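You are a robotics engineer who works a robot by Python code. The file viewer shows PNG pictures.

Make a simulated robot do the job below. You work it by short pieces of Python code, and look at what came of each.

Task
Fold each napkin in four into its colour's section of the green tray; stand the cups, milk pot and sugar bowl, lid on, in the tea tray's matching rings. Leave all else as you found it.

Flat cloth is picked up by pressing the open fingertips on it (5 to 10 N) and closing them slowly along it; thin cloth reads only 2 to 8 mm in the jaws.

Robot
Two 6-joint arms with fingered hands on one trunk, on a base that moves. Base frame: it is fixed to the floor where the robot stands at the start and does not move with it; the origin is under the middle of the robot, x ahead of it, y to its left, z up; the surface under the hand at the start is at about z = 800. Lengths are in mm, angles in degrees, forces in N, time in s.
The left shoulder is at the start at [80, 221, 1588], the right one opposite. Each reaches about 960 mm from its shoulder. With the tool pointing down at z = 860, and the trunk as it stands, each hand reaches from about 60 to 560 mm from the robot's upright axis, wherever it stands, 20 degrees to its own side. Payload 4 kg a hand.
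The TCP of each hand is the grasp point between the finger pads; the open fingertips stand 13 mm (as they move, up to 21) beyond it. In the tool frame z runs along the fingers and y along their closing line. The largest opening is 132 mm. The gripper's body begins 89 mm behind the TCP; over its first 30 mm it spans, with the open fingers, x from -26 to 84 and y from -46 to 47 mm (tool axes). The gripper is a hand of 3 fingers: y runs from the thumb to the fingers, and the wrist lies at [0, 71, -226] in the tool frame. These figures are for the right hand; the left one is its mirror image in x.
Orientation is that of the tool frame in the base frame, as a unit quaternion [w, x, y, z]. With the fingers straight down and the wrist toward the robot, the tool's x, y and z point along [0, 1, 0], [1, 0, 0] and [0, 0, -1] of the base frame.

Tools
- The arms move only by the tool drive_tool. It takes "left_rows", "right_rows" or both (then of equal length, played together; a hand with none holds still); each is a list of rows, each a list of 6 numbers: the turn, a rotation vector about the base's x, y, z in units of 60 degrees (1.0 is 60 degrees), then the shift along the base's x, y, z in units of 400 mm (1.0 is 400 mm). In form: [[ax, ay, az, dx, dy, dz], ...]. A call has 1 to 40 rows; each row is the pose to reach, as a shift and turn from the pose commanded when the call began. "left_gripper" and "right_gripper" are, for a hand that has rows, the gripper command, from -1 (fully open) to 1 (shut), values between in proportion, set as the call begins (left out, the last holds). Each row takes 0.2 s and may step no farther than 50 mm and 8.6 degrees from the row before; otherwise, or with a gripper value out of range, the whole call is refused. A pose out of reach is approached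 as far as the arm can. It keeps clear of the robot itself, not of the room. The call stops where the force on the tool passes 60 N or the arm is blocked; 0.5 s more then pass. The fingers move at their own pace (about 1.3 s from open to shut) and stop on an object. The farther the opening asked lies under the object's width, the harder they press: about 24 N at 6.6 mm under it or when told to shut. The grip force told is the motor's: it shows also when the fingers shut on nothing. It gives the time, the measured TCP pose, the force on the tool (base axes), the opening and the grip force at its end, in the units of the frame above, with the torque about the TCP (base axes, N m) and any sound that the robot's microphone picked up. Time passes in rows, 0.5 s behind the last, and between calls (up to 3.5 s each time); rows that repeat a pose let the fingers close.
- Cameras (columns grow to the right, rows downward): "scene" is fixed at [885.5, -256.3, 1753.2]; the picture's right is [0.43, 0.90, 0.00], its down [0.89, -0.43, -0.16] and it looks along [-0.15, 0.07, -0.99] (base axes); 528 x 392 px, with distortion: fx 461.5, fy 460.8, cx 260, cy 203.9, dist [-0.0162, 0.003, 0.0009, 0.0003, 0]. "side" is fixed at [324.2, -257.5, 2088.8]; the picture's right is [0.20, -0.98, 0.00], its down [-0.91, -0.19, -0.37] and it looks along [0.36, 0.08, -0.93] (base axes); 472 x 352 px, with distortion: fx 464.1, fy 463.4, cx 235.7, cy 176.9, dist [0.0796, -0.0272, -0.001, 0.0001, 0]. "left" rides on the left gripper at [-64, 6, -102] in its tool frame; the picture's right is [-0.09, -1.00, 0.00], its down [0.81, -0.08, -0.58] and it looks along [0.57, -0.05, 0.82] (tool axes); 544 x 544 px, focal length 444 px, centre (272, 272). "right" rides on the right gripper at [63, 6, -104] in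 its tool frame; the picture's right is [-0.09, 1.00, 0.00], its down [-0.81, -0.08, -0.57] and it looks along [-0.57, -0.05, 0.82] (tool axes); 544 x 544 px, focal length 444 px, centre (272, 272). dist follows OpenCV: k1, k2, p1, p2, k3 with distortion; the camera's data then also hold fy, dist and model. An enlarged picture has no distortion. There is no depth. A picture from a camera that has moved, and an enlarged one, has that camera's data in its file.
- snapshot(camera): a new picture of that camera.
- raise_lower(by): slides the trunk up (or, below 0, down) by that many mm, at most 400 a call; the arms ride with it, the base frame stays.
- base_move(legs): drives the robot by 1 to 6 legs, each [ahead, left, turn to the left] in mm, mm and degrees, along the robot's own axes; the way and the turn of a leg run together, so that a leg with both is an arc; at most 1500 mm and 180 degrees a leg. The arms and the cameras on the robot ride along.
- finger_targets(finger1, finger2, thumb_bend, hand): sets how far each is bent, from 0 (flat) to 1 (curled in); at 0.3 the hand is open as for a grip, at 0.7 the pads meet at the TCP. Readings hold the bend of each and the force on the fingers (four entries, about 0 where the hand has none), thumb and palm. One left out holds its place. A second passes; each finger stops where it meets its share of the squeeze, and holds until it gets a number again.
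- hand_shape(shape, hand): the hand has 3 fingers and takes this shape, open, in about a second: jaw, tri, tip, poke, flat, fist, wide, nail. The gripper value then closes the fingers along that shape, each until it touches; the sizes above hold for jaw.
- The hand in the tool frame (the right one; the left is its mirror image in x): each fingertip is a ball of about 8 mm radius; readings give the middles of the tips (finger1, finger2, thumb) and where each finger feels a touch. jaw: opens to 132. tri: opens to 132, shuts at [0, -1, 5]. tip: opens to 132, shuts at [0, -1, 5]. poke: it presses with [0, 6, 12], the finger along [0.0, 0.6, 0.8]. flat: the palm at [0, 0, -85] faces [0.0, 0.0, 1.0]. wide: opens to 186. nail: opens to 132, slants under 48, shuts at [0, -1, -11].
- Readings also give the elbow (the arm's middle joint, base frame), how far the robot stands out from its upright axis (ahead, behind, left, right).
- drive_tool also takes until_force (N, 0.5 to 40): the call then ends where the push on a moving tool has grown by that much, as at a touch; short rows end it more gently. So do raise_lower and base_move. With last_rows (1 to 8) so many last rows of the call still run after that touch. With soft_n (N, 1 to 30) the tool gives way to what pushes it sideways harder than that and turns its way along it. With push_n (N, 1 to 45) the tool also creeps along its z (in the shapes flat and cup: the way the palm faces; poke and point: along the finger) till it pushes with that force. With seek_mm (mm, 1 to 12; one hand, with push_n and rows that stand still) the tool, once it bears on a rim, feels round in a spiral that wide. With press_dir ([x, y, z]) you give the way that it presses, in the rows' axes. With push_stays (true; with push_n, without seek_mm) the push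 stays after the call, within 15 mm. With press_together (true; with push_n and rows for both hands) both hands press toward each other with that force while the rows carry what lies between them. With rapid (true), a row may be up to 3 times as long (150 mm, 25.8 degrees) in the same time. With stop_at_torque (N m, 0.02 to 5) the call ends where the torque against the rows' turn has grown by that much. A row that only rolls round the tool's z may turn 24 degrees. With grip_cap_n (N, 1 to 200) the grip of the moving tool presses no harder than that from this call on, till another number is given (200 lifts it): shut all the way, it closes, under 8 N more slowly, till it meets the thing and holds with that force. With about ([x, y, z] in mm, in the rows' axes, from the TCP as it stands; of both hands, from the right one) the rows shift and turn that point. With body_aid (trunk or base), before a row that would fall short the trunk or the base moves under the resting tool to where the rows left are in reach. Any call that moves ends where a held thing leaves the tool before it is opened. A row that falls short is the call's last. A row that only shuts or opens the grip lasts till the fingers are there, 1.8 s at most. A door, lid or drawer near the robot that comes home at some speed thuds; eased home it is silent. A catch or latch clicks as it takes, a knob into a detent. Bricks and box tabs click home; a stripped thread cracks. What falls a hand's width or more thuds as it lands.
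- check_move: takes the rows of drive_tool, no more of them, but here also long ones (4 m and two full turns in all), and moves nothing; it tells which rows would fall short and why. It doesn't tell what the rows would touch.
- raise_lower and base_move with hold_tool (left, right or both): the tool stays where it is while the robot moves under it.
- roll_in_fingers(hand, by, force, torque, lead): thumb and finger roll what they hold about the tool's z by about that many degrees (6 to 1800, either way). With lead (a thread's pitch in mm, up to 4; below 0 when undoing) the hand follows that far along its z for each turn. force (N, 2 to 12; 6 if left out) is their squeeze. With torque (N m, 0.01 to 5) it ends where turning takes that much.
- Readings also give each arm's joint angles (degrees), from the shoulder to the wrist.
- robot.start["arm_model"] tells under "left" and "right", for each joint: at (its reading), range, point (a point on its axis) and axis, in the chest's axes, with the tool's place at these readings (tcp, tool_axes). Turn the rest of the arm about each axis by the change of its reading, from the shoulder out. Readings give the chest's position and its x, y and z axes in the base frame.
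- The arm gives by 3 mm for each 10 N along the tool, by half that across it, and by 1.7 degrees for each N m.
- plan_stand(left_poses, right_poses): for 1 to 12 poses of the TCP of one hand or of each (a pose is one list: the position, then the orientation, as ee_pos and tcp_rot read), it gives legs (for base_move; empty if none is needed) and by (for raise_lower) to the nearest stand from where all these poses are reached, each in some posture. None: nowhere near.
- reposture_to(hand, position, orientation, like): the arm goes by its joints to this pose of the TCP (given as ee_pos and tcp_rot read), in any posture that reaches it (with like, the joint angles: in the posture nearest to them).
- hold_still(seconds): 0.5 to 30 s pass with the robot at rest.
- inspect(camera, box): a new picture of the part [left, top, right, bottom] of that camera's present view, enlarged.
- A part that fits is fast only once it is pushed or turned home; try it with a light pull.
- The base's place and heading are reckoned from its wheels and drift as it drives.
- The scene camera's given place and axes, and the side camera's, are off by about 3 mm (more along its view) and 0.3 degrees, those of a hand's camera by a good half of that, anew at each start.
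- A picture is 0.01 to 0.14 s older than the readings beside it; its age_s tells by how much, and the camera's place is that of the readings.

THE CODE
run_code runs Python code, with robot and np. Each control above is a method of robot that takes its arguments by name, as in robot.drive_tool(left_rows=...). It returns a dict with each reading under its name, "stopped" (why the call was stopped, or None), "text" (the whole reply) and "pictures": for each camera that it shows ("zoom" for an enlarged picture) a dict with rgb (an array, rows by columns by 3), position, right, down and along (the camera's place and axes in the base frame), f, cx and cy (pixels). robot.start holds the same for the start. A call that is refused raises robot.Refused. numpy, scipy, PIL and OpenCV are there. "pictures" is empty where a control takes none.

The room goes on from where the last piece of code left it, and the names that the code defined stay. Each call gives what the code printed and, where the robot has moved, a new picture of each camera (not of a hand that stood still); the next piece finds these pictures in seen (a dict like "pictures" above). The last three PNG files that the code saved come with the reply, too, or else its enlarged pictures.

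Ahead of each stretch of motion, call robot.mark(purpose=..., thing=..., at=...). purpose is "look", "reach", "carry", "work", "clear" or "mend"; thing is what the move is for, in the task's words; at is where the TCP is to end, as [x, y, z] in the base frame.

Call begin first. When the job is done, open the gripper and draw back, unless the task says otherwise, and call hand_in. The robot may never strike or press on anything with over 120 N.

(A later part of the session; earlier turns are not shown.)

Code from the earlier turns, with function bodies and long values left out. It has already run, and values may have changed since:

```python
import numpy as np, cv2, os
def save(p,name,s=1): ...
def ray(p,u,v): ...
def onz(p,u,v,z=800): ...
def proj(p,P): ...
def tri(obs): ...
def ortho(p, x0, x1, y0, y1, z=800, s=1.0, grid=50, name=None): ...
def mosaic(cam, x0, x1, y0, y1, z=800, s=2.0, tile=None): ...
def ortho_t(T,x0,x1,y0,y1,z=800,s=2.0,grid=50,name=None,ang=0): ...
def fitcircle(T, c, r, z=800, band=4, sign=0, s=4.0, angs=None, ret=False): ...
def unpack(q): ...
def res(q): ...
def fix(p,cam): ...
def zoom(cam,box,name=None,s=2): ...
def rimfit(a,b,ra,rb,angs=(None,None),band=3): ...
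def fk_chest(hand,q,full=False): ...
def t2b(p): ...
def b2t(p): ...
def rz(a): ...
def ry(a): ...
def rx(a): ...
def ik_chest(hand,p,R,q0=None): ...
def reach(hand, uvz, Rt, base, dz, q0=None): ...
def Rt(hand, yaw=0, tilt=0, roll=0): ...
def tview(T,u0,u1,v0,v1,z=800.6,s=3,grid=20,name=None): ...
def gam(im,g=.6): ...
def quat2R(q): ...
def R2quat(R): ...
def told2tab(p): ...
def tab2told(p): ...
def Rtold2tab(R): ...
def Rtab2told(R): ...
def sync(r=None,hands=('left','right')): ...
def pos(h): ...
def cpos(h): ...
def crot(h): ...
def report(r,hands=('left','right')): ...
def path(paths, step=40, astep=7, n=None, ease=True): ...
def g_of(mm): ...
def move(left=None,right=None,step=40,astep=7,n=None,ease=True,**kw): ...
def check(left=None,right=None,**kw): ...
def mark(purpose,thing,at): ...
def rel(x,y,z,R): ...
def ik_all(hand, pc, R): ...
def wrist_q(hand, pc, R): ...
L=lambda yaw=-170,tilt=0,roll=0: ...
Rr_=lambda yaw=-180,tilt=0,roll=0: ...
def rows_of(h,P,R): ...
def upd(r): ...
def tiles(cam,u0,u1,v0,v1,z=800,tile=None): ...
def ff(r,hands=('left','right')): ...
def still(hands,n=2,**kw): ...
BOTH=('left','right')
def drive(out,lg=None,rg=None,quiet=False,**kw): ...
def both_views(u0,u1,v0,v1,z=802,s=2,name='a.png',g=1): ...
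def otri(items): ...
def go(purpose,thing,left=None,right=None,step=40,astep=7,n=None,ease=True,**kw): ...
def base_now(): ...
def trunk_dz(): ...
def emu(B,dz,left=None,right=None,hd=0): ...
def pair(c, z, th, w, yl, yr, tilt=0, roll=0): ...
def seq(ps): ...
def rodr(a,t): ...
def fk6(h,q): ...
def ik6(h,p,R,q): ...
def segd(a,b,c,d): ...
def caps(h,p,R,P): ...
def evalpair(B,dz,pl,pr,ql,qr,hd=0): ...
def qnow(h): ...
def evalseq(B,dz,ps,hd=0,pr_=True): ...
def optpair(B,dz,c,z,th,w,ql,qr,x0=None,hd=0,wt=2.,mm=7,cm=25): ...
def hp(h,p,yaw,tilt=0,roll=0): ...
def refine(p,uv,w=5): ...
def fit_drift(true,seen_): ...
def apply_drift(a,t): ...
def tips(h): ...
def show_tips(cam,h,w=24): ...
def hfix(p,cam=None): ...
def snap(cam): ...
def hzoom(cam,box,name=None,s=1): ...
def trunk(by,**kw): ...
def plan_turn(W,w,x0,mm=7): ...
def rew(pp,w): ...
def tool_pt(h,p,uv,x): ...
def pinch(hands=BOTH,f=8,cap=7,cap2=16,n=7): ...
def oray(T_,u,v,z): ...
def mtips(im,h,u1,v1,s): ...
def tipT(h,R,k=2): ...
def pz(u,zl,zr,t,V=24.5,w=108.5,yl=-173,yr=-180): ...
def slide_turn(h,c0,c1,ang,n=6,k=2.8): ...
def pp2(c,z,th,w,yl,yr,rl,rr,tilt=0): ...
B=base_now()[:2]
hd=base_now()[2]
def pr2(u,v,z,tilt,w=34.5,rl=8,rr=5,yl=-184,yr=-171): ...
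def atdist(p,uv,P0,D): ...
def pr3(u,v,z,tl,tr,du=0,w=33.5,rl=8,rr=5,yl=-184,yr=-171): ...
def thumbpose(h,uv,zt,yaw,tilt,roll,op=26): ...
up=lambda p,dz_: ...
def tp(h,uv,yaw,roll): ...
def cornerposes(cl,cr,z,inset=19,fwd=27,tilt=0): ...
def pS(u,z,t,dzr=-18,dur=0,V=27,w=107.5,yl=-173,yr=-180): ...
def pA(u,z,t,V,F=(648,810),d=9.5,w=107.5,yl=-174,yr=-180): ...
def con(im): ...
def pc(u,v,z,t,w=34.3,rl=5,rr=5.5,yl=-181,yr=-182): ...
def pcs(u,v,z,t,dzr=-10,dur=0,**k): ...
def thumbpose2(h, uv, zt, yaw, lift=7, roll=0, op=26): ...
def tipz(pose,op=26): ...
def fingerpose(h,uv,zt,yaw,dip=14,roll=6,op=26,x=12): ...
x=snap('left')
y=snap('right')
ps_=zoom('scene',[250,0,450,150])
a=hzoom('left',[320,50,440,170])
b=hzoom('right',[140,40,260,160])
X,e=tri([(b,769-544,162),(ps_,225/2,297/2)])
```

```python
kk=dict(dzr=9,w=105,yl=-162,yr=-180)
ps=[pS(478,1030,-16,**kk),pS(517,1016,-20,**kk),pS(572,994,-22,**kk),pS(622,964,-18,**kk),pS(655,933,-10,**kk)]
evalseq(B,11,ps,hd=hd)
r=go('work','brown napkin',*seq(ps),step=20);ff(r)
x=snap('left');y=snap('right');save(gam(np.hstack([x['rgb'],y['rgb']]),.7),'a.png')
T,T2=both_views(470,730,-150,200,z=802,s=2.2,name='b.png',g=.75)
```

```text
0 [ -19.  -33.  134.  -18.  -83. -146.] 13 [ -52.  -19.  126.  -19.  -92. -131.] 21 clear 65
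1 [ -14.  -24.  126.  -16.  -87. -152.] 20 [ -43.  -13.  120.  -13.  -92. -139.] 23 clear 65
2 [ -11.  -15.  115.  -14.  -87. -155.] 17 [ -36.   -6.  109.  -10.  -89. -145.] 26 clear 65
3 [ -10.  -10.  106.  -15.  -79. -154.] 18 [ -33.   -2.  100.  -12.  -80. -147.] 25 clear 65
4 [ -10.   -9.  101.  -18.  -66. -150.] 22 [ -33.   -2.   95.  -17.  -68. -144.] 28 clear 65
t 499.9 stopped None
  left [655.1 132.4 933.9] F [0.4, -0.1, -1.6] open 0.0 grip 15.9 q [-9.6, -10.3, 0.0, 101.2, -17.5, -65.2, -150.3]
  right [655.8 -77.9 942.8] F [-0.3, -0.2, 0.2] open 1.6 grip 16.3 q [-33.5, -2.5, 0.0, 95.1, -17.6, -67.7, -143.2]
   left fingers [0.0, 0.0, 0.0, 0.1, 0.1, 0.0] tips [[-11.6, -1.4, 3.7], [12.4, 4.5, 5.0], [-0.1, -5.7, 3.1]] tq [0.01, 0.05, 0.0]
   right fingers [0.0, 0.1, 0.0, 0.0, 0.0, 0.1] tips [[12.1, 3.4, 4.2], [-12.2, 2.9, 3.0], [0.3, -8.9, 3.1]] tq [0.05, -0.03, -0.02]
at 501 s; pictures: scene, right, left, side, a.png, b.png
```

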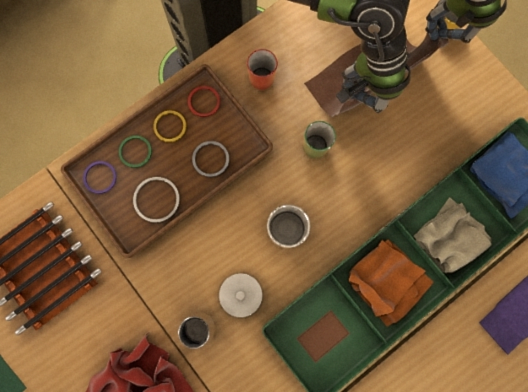

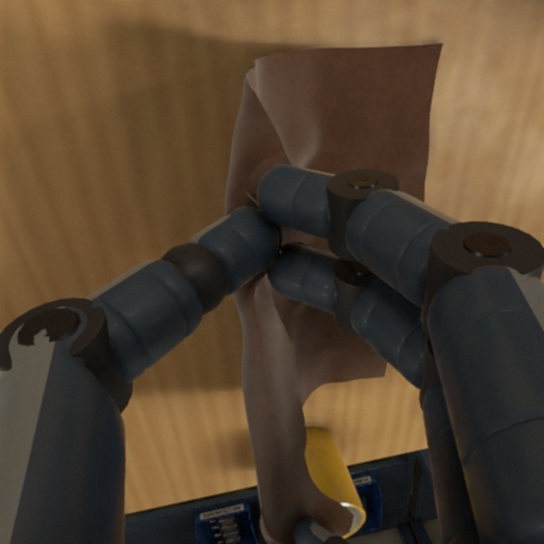

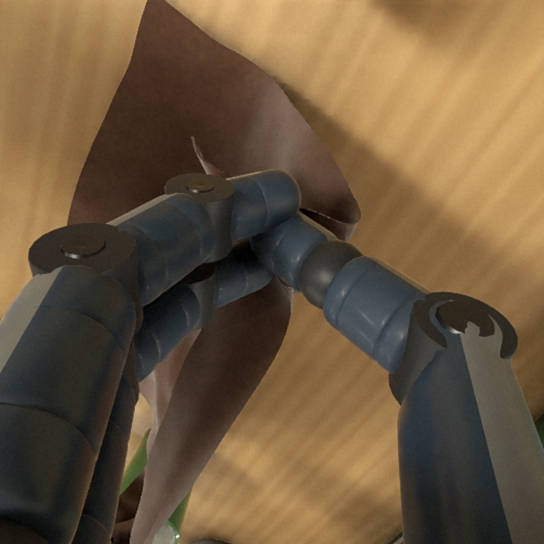

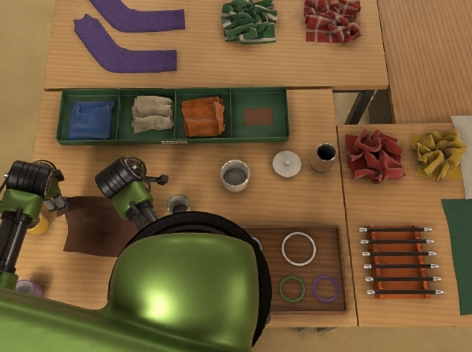

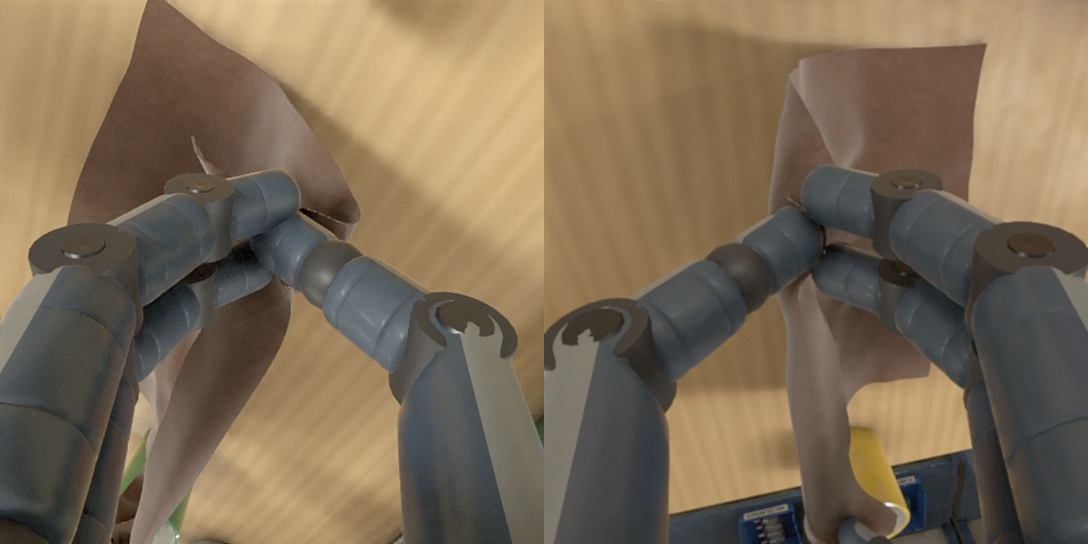

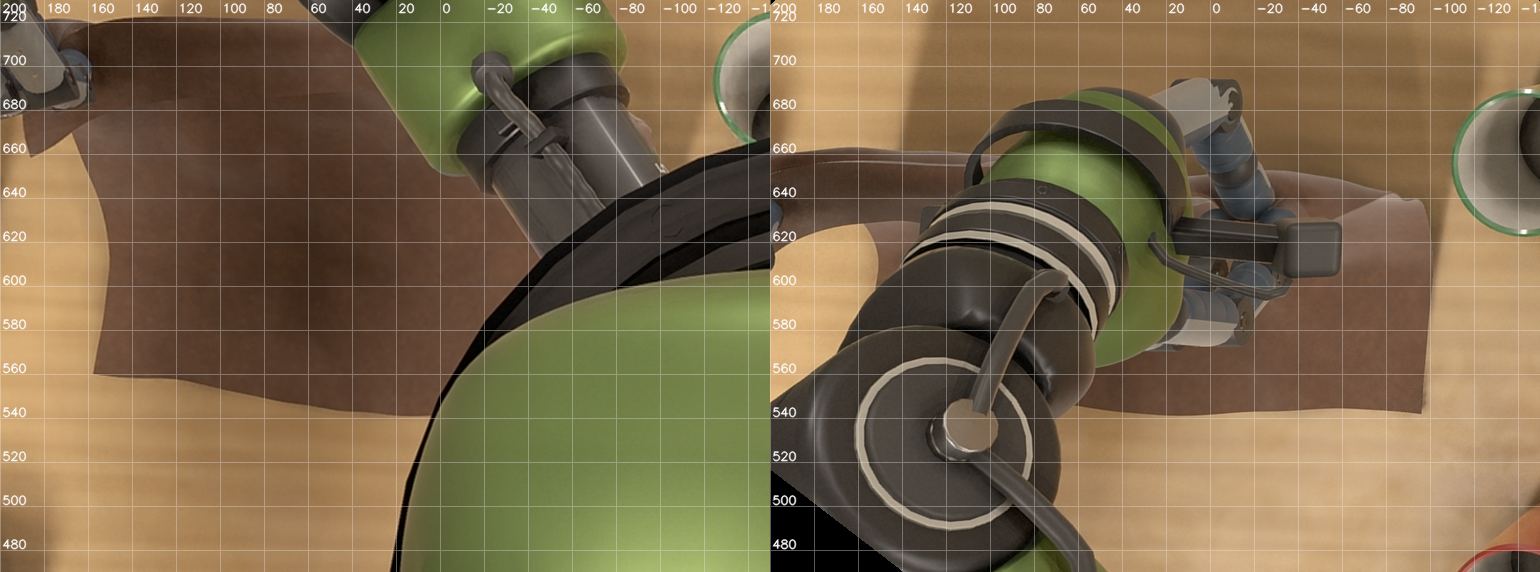

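```python
def pB(u,z,t,V,sk,F=(668,810),d=-5.5,w=104.3,yl=-160,yr=-176):
    a,b=pA(u,z,t,V,F=F,d=d,w=w,yl=yl,yr=yr);a[0][0]+=sk;b[0][0]-=sk;return a,b
ps=[pB(672,914,-4,29,5),pB(652,889,3,30.5,8),pB(624,870,7,31.5,9),pB(603,848,7,31.5,9),pB(592,831,4,31.5,9)]
evalseq(B,11,ps,hd=hd)
r=go('work','brown napkin',*seq(ps),step=16);ff(r)
pl_=snap('left');pr_=snap('right');save(gam(np.hstack([pl_['rgb'],pr_['rgb']]),.7),'a.png')
T,T2=both_views(490,730,-150,200,z=802,s=2.2,name='b.png',g=.75)
save(gam(np.hstack([mtips(tview([pl_],530,650,90,200,802,6,10),'left',650,200,6),mtips(tview([pr_],510,630,-130,-20,802,6,10),'right',630,-20,6)]),.7),'c.png')
```

```text
0 [ -10.   -9.   95.  -22.  -57. -143.] 29 [ -35.   -3.   91.  -25.  -61. -134.] 38 clear 56
1 [ -11.  -14.   94.  -29.  -45. -135.] 37 [ -40.   -8.   90.  -36.  -55. -122.] 50 clear 57
2 [ -13.  -19.   94.  -36.  -38. -125.] 47 [ -46.  -12.   89.  -45.  -53. -109.] 54 clear 58
3 [ -14.  -20.   91.  -40.  -36. -119.] 46 [ -50.  -12.   86.  -48.  -53. -102.] 54 clear 58
4 [ -14.  -19.   88.  -38.  -37. -121.] 47 [ -50.  -12.   83.  -45.  -52. -103.] 54 clear 59
t 507.6 stopped None
  left [606.2 135.5 830.6] F [0.8, 0.0, -1.3] open 0.0 grip 15.5 q [-14.1, -20.1, 0.0, 88.6, -39.6, -36.0, -119.9]
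  right [578.3 -72.7 833.1] F [-0.2, 0.5, 0.4] open 1.6 grip 15.9 q [-50.7, -11.5, 0.0, 82.4, -45.8, -51.8, -101.9]
   left fingers [0.0, 0.0, 0.0, 0.1, 0.0, 0.1] tips [[-11.6, -1.4, 3.7], [12.4, 4.5, 5.0], [-0.1, -5.7, 3.1]] tq [0.0, 0.07, 0.0]
   right fingers [0.1, 0.0, 0.0, 0.1, 0.1, 0.0] tips [[12.1, 3.4, 4.2], [-12.2, 2.9, 3.0], [0.3, -8.9, 3.1]] tq [-0.01, 0.0, 0.0]
at 509 s; pictures: scene, right, left, side, a.png, b.png, c.png
```

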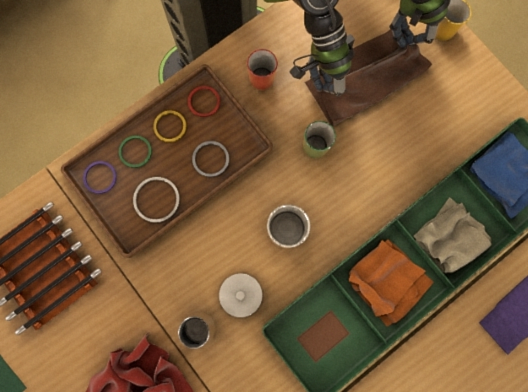

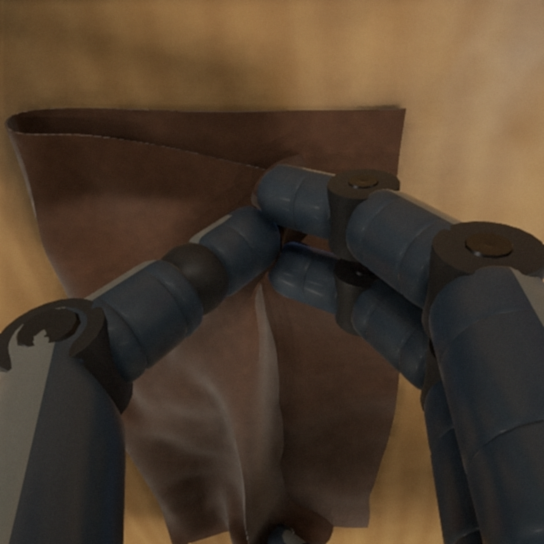

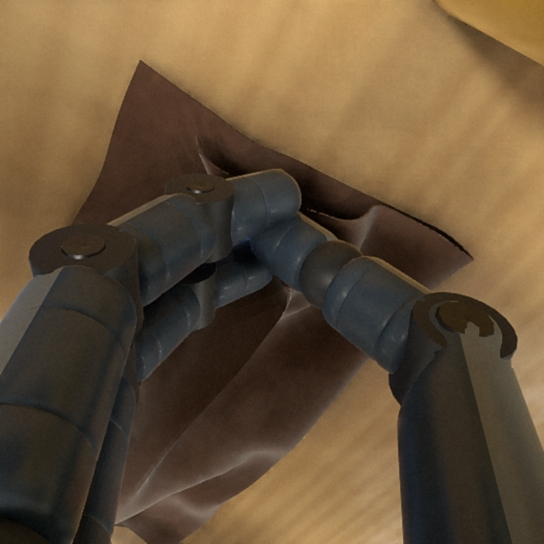

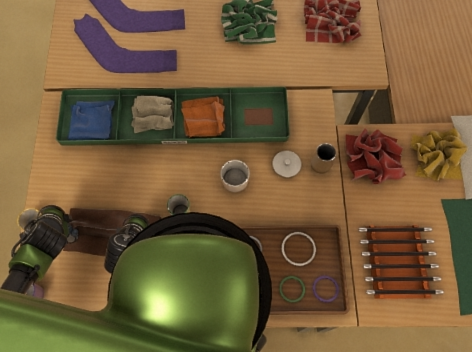

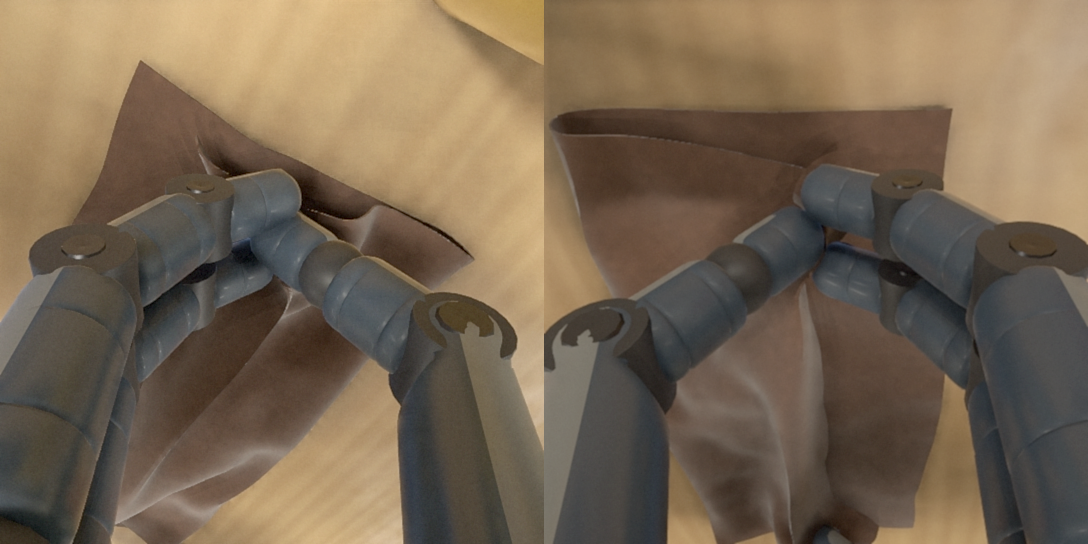

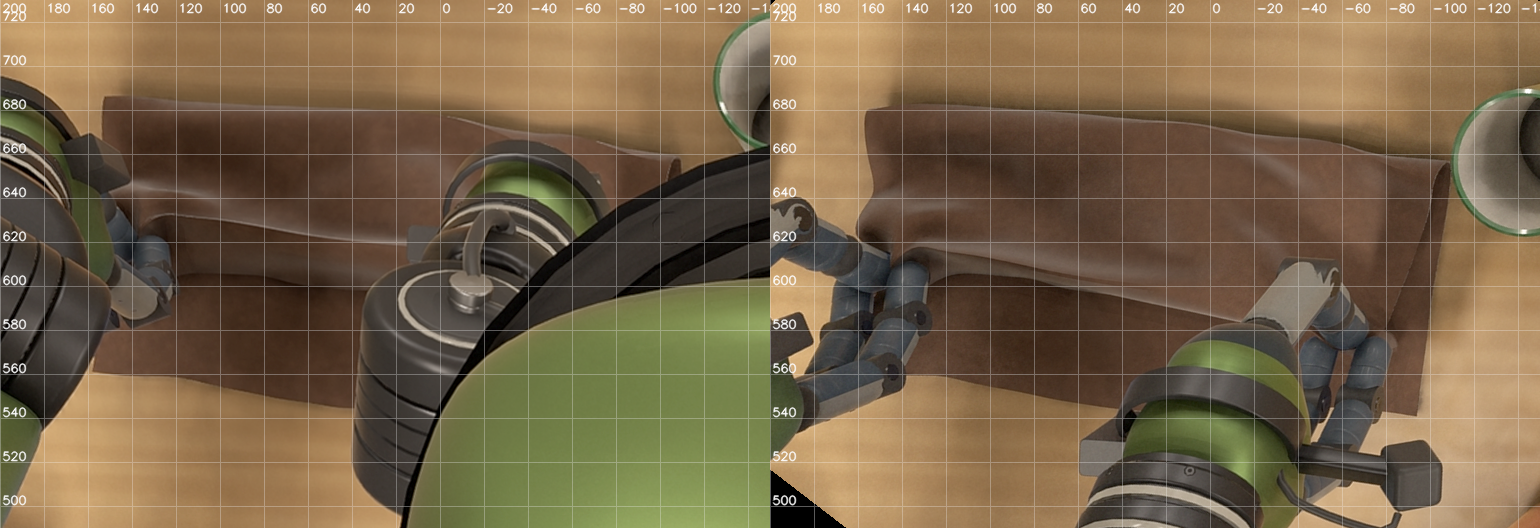

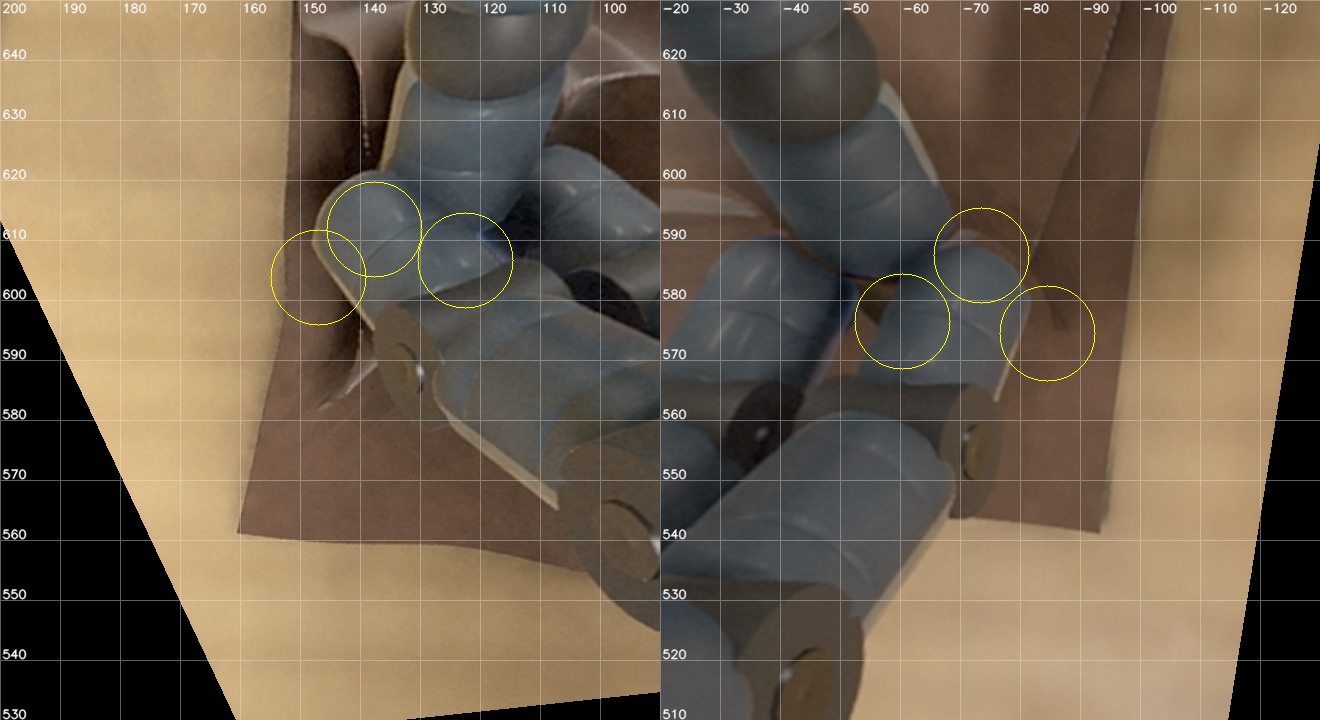

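```python
a=hzoom('left',[150,100,390,340]);b=hzoom('right',[170,110,410,350])
save(gam(np.hstack([a['rgb'],b['rgb']]),.55),'a.png',1.4)
ps_=zoom('scene',[300,30,440,135]);save(gam(ps_['rgb'],.55),'b.png',2.4)
```

```text
at 513 s; pictures: a.png, b.png
```

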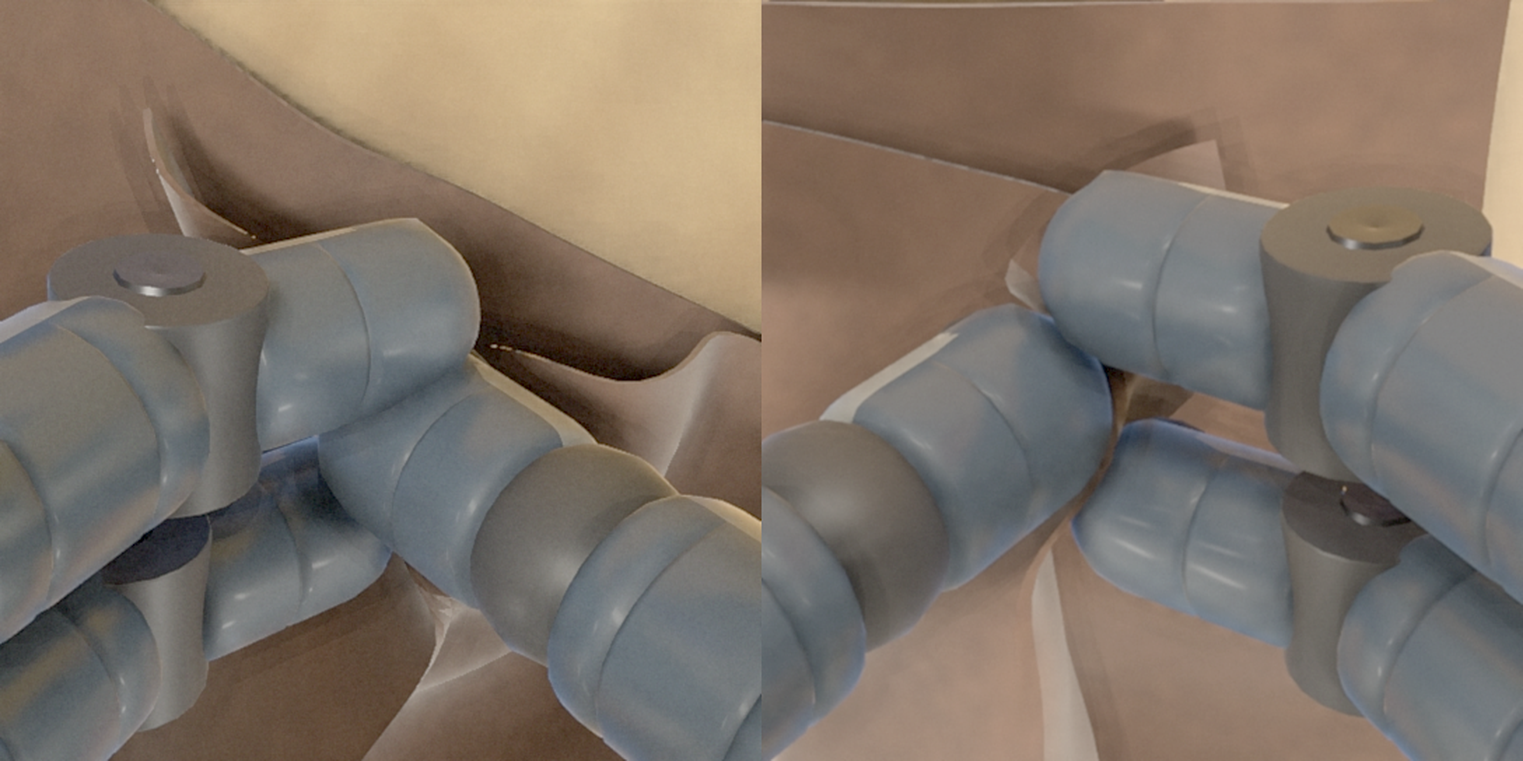

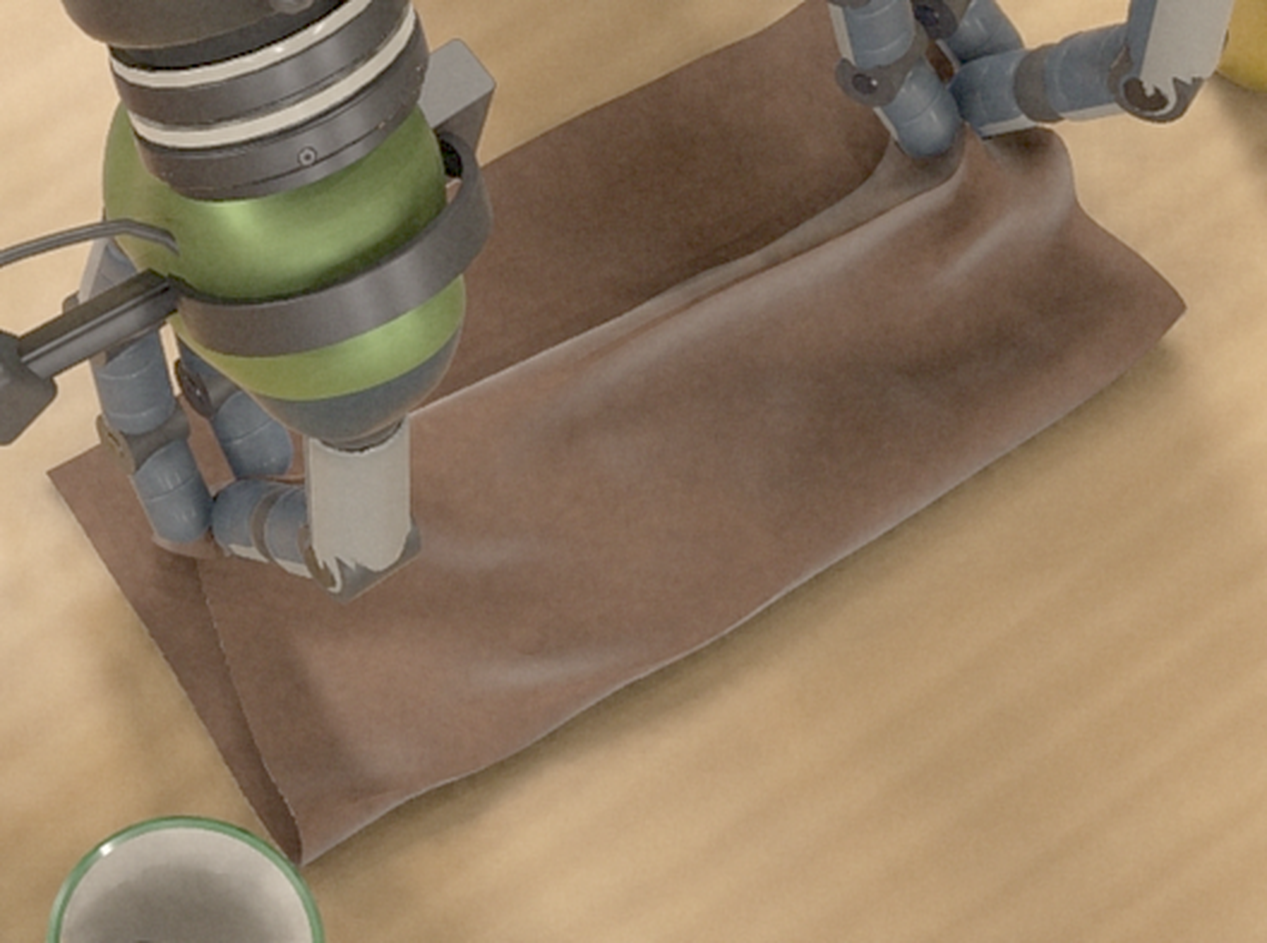

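```python
a=(np.array([600,136,821.]),Rt('left',-161,-2.5,1));b=(np.array([576,-73.3,821.]),Rt('right',-176,-2.5,0))
r=go('work','brown napkin',[(a[0]+[-3,0,8],a[1]),a],[(b[0]+[-2,0,8],b[1]),b],step=7,quiet=True)
r=still(BOTH,4,push_n=7);ff(r)
r=move(left=[cpos('left')+[-10,0,0]],right=[cpos('right')+[-9,0,0]],n=3,ease=False,push_n=7,lg=29,rg=29);ff(r)
pl_=snap('left');pr_=snap('right');save(gam(np.hstack([pl_['rgb'],pr_['rgb']]),.6),'a.png')
T,T2=both_views(490,730,-150,200,z=802,s=2.2,name='b.png',g=.65)
save(gam(np.hstack([mtips(tview([pl_],530,650,90,200,802,6,10),'left',650,200,6),mtips(tview([pr_],510,630,-130,-20,802,6,10),'right',630,-20,6)]),.6),'c.png')
```

```text
t 518.9 stopped None
  left [599.9 135.2 815.2] F [-0.1, 0.0, 9.4] open 0.0 grip 15.9 q [-11.5, -17.1, 0.0, 85.1, -29.6, -37.9, -131.0]
  right [575.4 -73.4 814.7] F [1.0, 1.2, 3.5] open 1.6 grip 15.8 q [-47.3, -8.5, 0.0, 77.7, -38.3, -50.5, -108.7]
   left fingers [0.0, 0.0, 0.0, 0.0, 0.0, 0.0] tips [[-11.6, -1.4, 3.7], [11.9, 3.5, 4.7], [-0.1, -5.7, 3.1]] tq [0.02, -0.02, 0.0]
   right fingers [0.0, 0.0, 0.0, 0.1, 0.0, 0.0] tips [[12.4, 2.8, 3.7], [-12.9, 4.0, 3.3], [0.2, -9.8, 1.8]] tq [-0.11, 0.02, -0.01]
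t 520.4 stopped None
  left [589.2 136.3 811.7] F [0.2, 0.2, 0.3] open 23.2 grip 8.6 q [-12.0, -18.3, 0.0, 85.4, -30.5, -37.5, -129.8]
  right [567.1 -72.5 816.1] F [-1.2, 0.2, 7.3] open 32.5 grip 0.1 q [-48.8, -9.5, 0.0, 78.9, -39.0, -51.4, -107.2]
   left fingers [0.0, 0.1, 0.1, 0.0, 0.1, 0.0] tips [[-11.8, 11.7, 2.3], [11.8, 14.2, 3.5], [0.1, -10.8, -0.5]] tq [-0.03, 0.01, -0.01]
   right fingers [0.0, 0.0, 0.0, 0.1, 0.0, 0.0] tips [[11.7, 23.3, 5.2], [-11.2, 22.9, 5.5], [-0.5, -25.5, 4.2]] tq [-0.01, -0.15, -0.01]
at 521 s; pictures: scene, right, left, side, a.png, b.png, c.png
```

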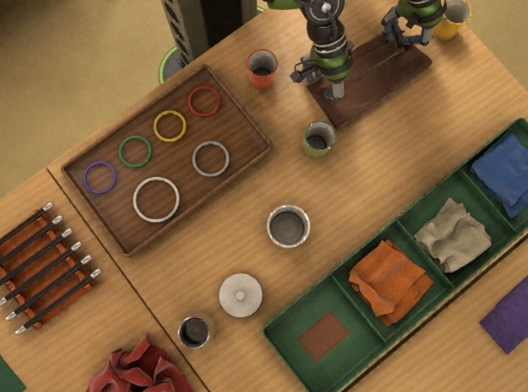

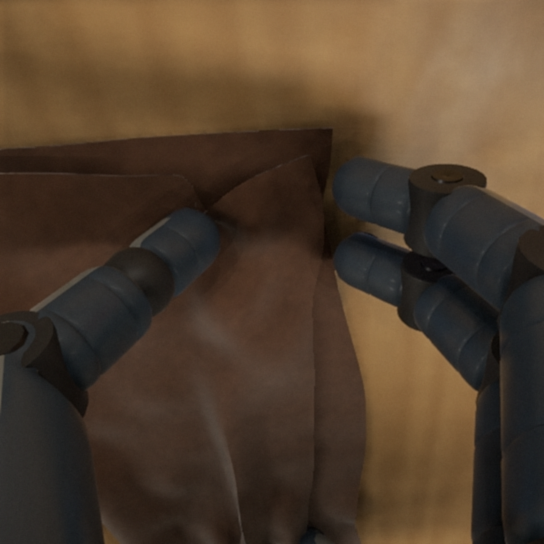

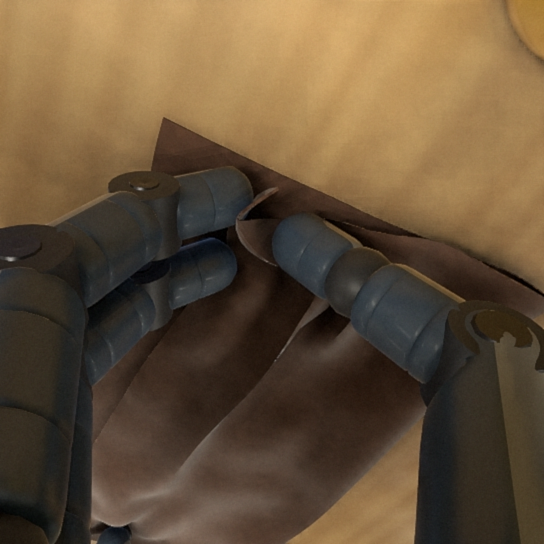

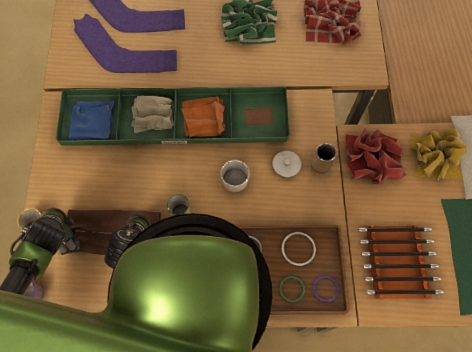

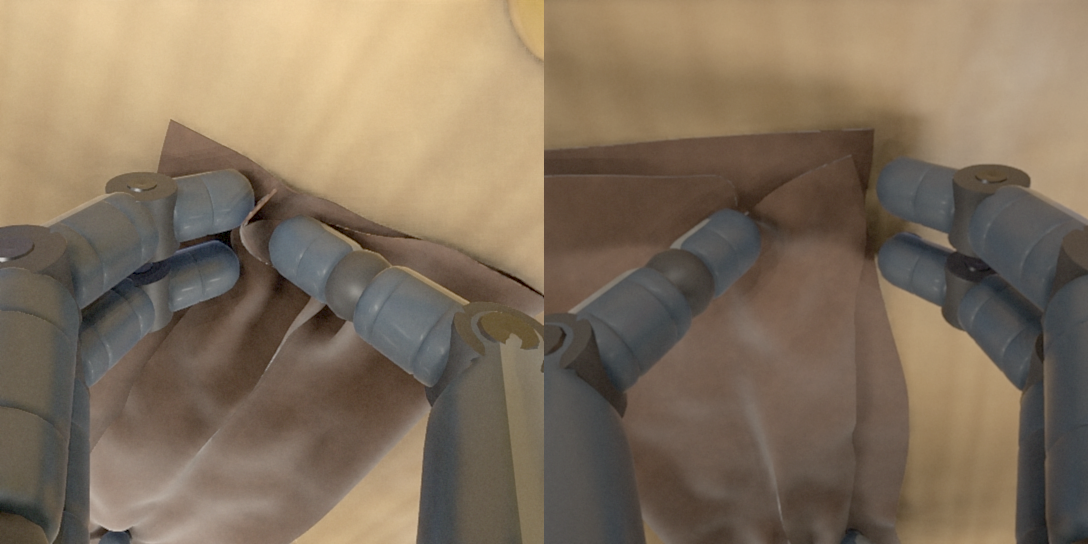

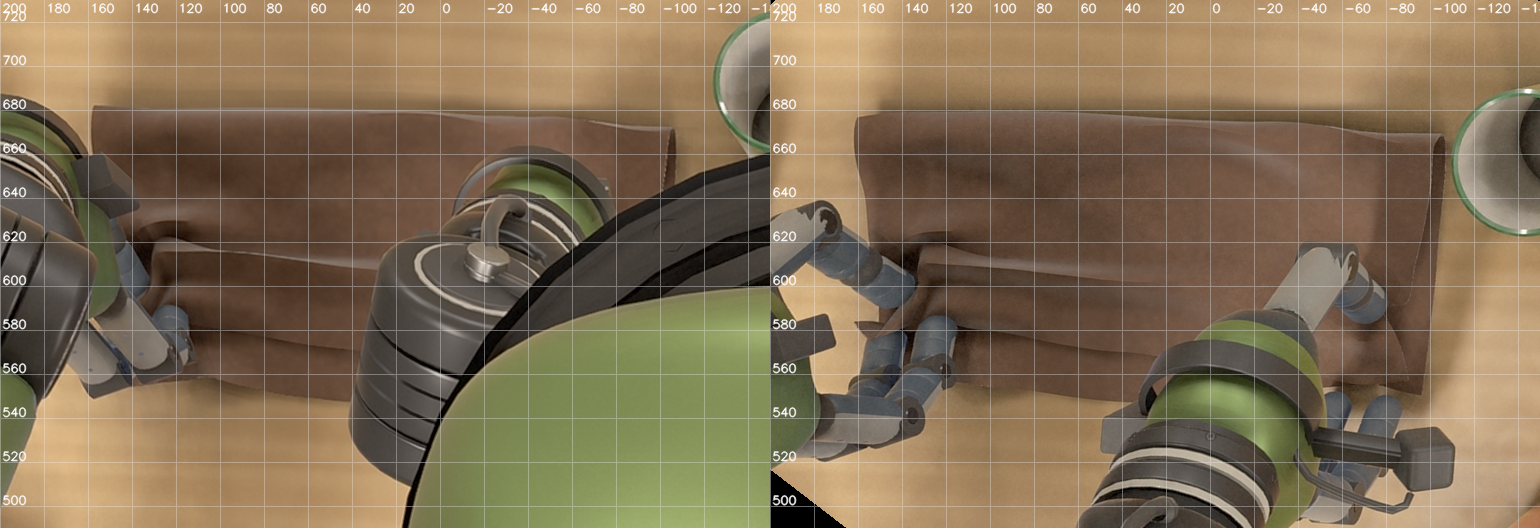

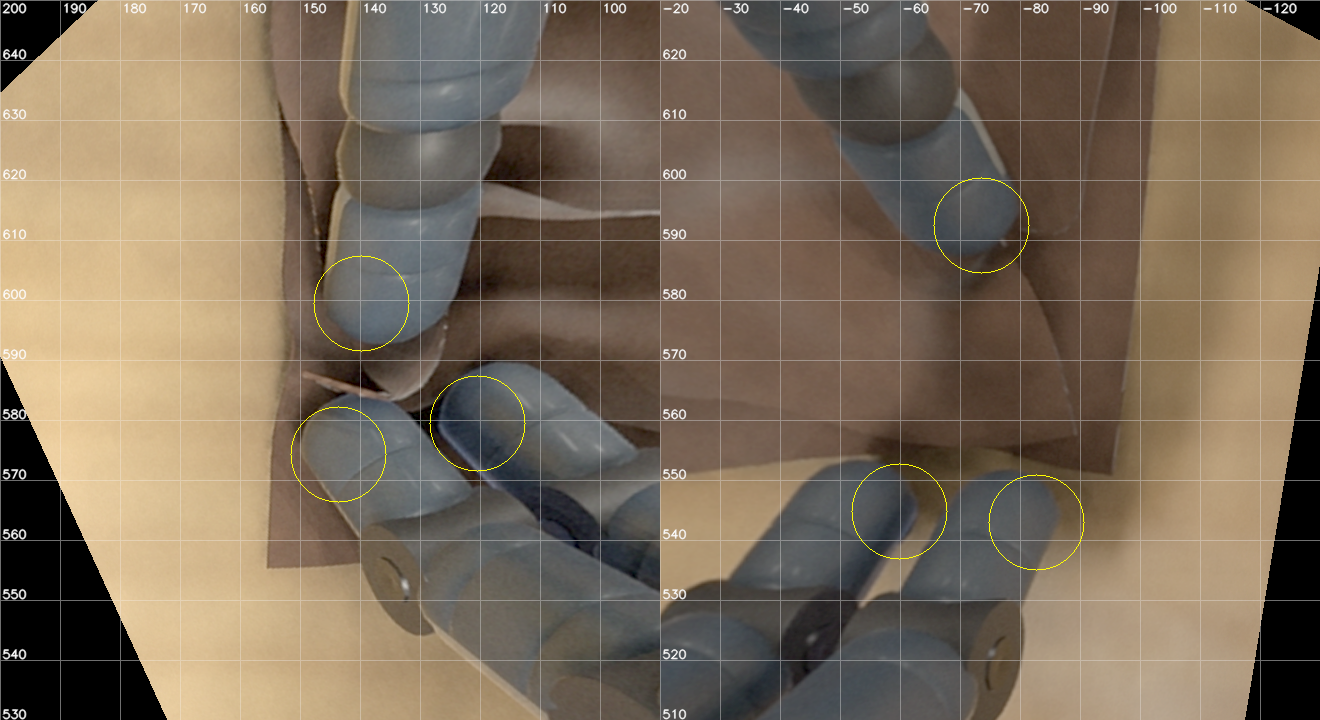

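```python
sync()
Rl=Rt('left',-175,-2.5,2)
r=go('mend','brown napkin',left=[(cpos('left')+[0,0,12],crot('left')),((603,134,840),Rt('left',-168,-2.5,1.5)),((617,131,835),Rl)],step=12,lg=26);ff(r,['left'])
pl_=snap('left');a=hzoom('left',[150,80,420,350])
ps_=zoom('scene',[370,10,450,70])
save(gam(np.hstack([a['rgb'],cv2.resize(ps_['rgb'],(730,544))]),.55),'a.png',1.2)
T2=tiles('scene',530,680,80,190,tile=45);T=tiles('side',530,680,80,190,tile=45)
save(gam(np.hstack([mtips(tview(t,530,680,80,190,802,4.5,10),'left',680,190,4.5) for t in ([pl_],T2,T)]),.6),'c.png')
```

```text
t 523.0 stopped None
  left [617.4 130.7 834.6] F [0.2, -0.5, -1.0] open 25.1 grip 0.1 q [-7.2, -16.8, 0.0, 88.6, -10.2, -35.2, -161.2]
   left fingers [0.1, 0.0, 0.0, 0.1, 0.0, 0.0] tips [[-11.9, 21.1, 4.7], [11.5, 21.4, 6.5], [-0.1, -22.4, 4.0]] tq [0.08, 0.01, 0.0]
at 523 s; pictures: scene, left, side, a.png, c.png
```

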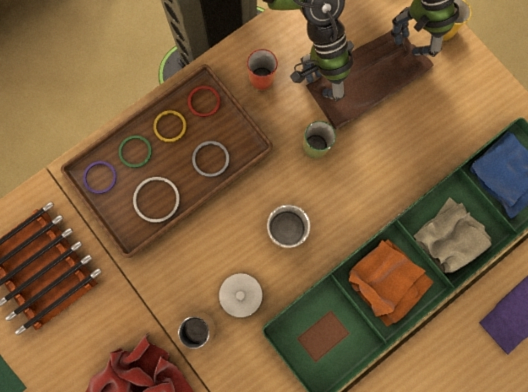

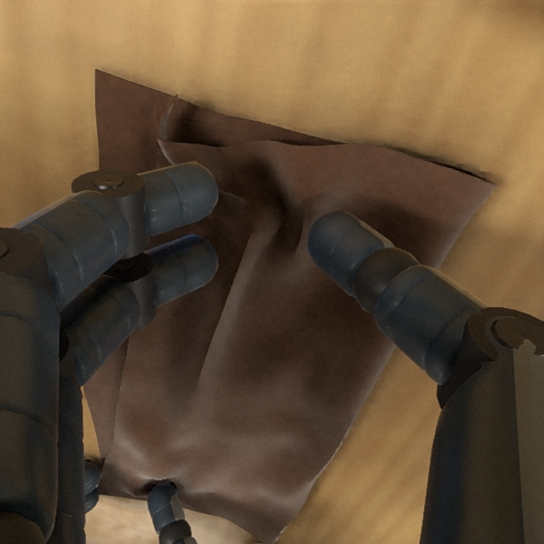

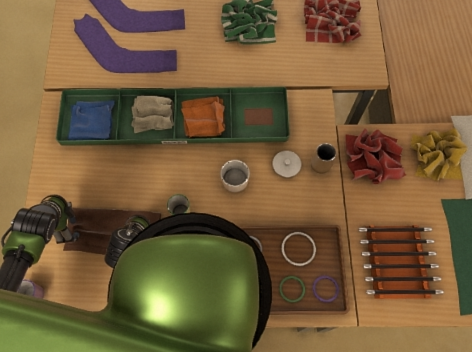

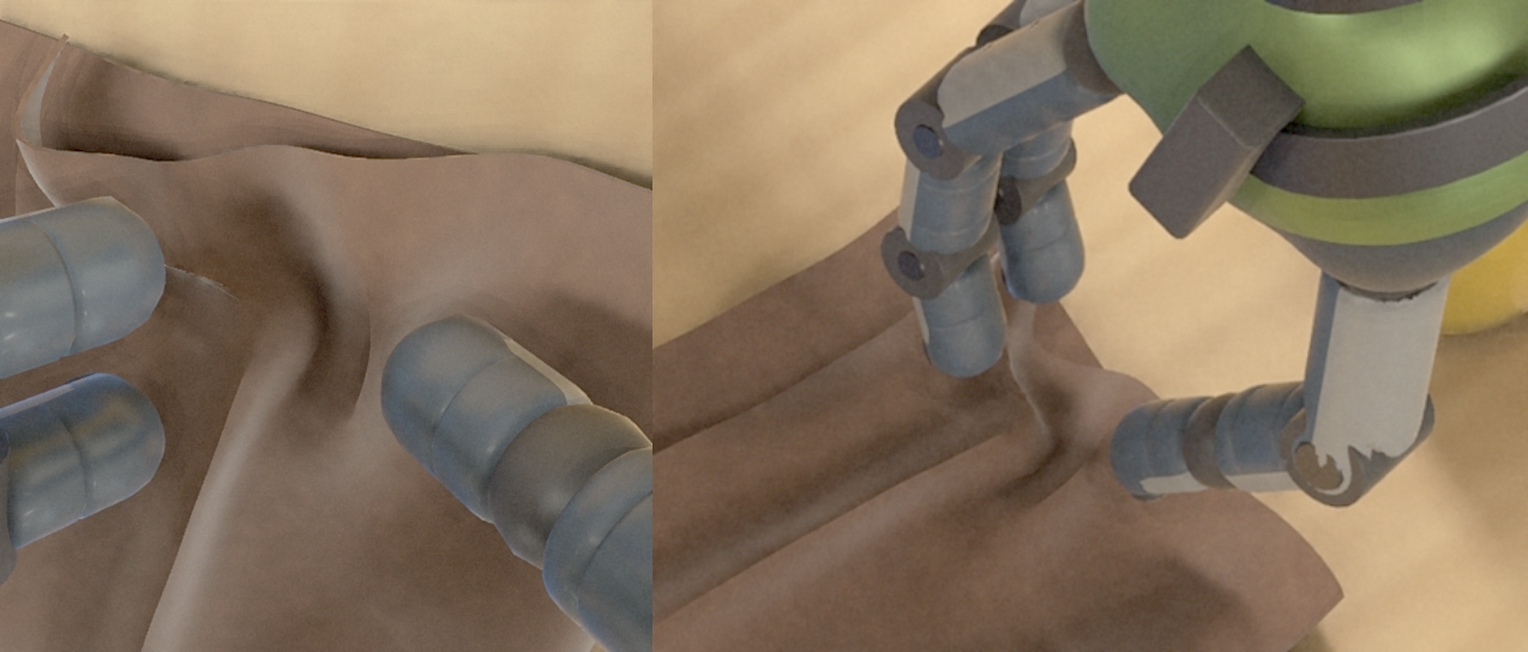

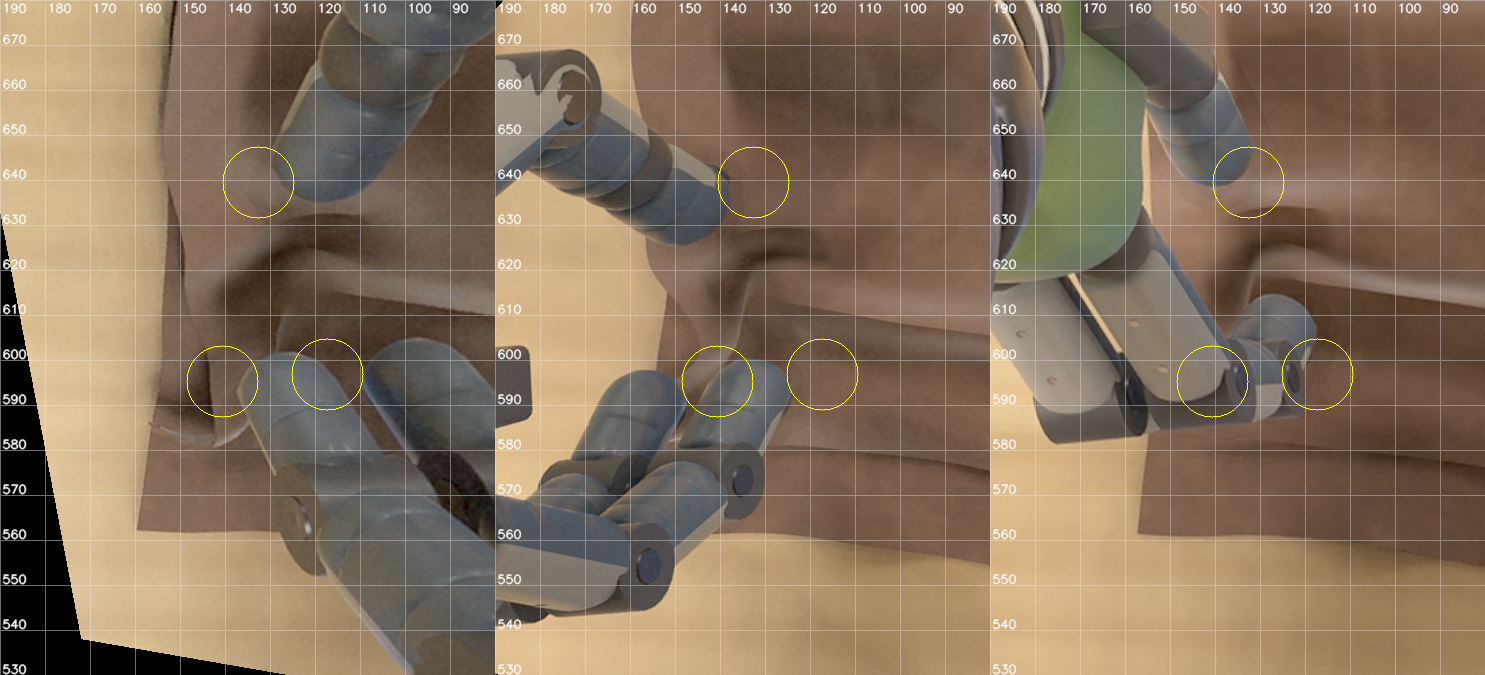

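```python
Rl=Rt('left',-178,-1.5,-4)
r=go('mend','brown napkin',left=[((616,130,828),Rl),((615.5,129.5,821),Rl)],step=6,lg=36,quiet=True)
r=still(['left'],4,push_n=7);ff(r,['left']);print([b2t(t).round(1) for t in tips('left')])
r=move(left=[cpos('left')+[-11,0,0]],n=3,ease=False,push_n=7,lg=57);ff(r,['left']);print([b2t(t).round(1) for t in tips('left')])
pl_=snap('left')
T2=tiles('scene',530,680,80,190,tile=45);T=tiles('side',530,680,80,190,tile=45)
save(gam(np.hstack([mtips(tview(t,530,680,80,190,802,4.5,10),'left',680,190,4.5) for t in ([pl_],T2,T)]),.6),'c.png')
T,T2=both_views(490,730,-150,200,z=802,s=2.2,name='b.png',g=.65)
```

```text
t 525.4 stopped None
  left [616.4 129.4 815.7] F [0.3, 1.4, 10.5] open 36.0 grip 0.0 q [-12.3, -15.5, 0.0, 83.5, -22.4, -32.6, -152.3]
   left fingers [0.0, 0.0, 0.0, 0.0, 0.1, 0.0] tips [[-12.4, 26.3, 5.3], [11.9, 25.2, 4.4], [-0.1, -26.1, 3.6]] tq [0.07, -0.1, 0.04]
[array([589.5, 141.1, 811.8]), array([591.5, 116.9, 811. ]), array([642.4, 130.7, 811.6])]
t 526.7 stopped None
  left [605.5 129.2 814.9] F [1.8, 0.5, 3.8] open 48.7 grip 6.0 q [-12.9, -17.1, 0.0, 84.6, -23.3, -32.3, -151.0]
   left fingers [0.0, 0.1, 0.1, 0.1, 0.1, 0.1] tips [[-11.4, 30.4, 5.0], [12.2, 31.4, 5.1], [-0.1, -32.3, 2.5]] tq [0.06, -0.13, 0.0]
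[array([574.6, 139.9, 811.3]), array([574.4, 116.3, 809.5]), array([637.7, 130.6, 811.8])]
at 527 s; pictures: scene, left, side, c.png, b.png
```

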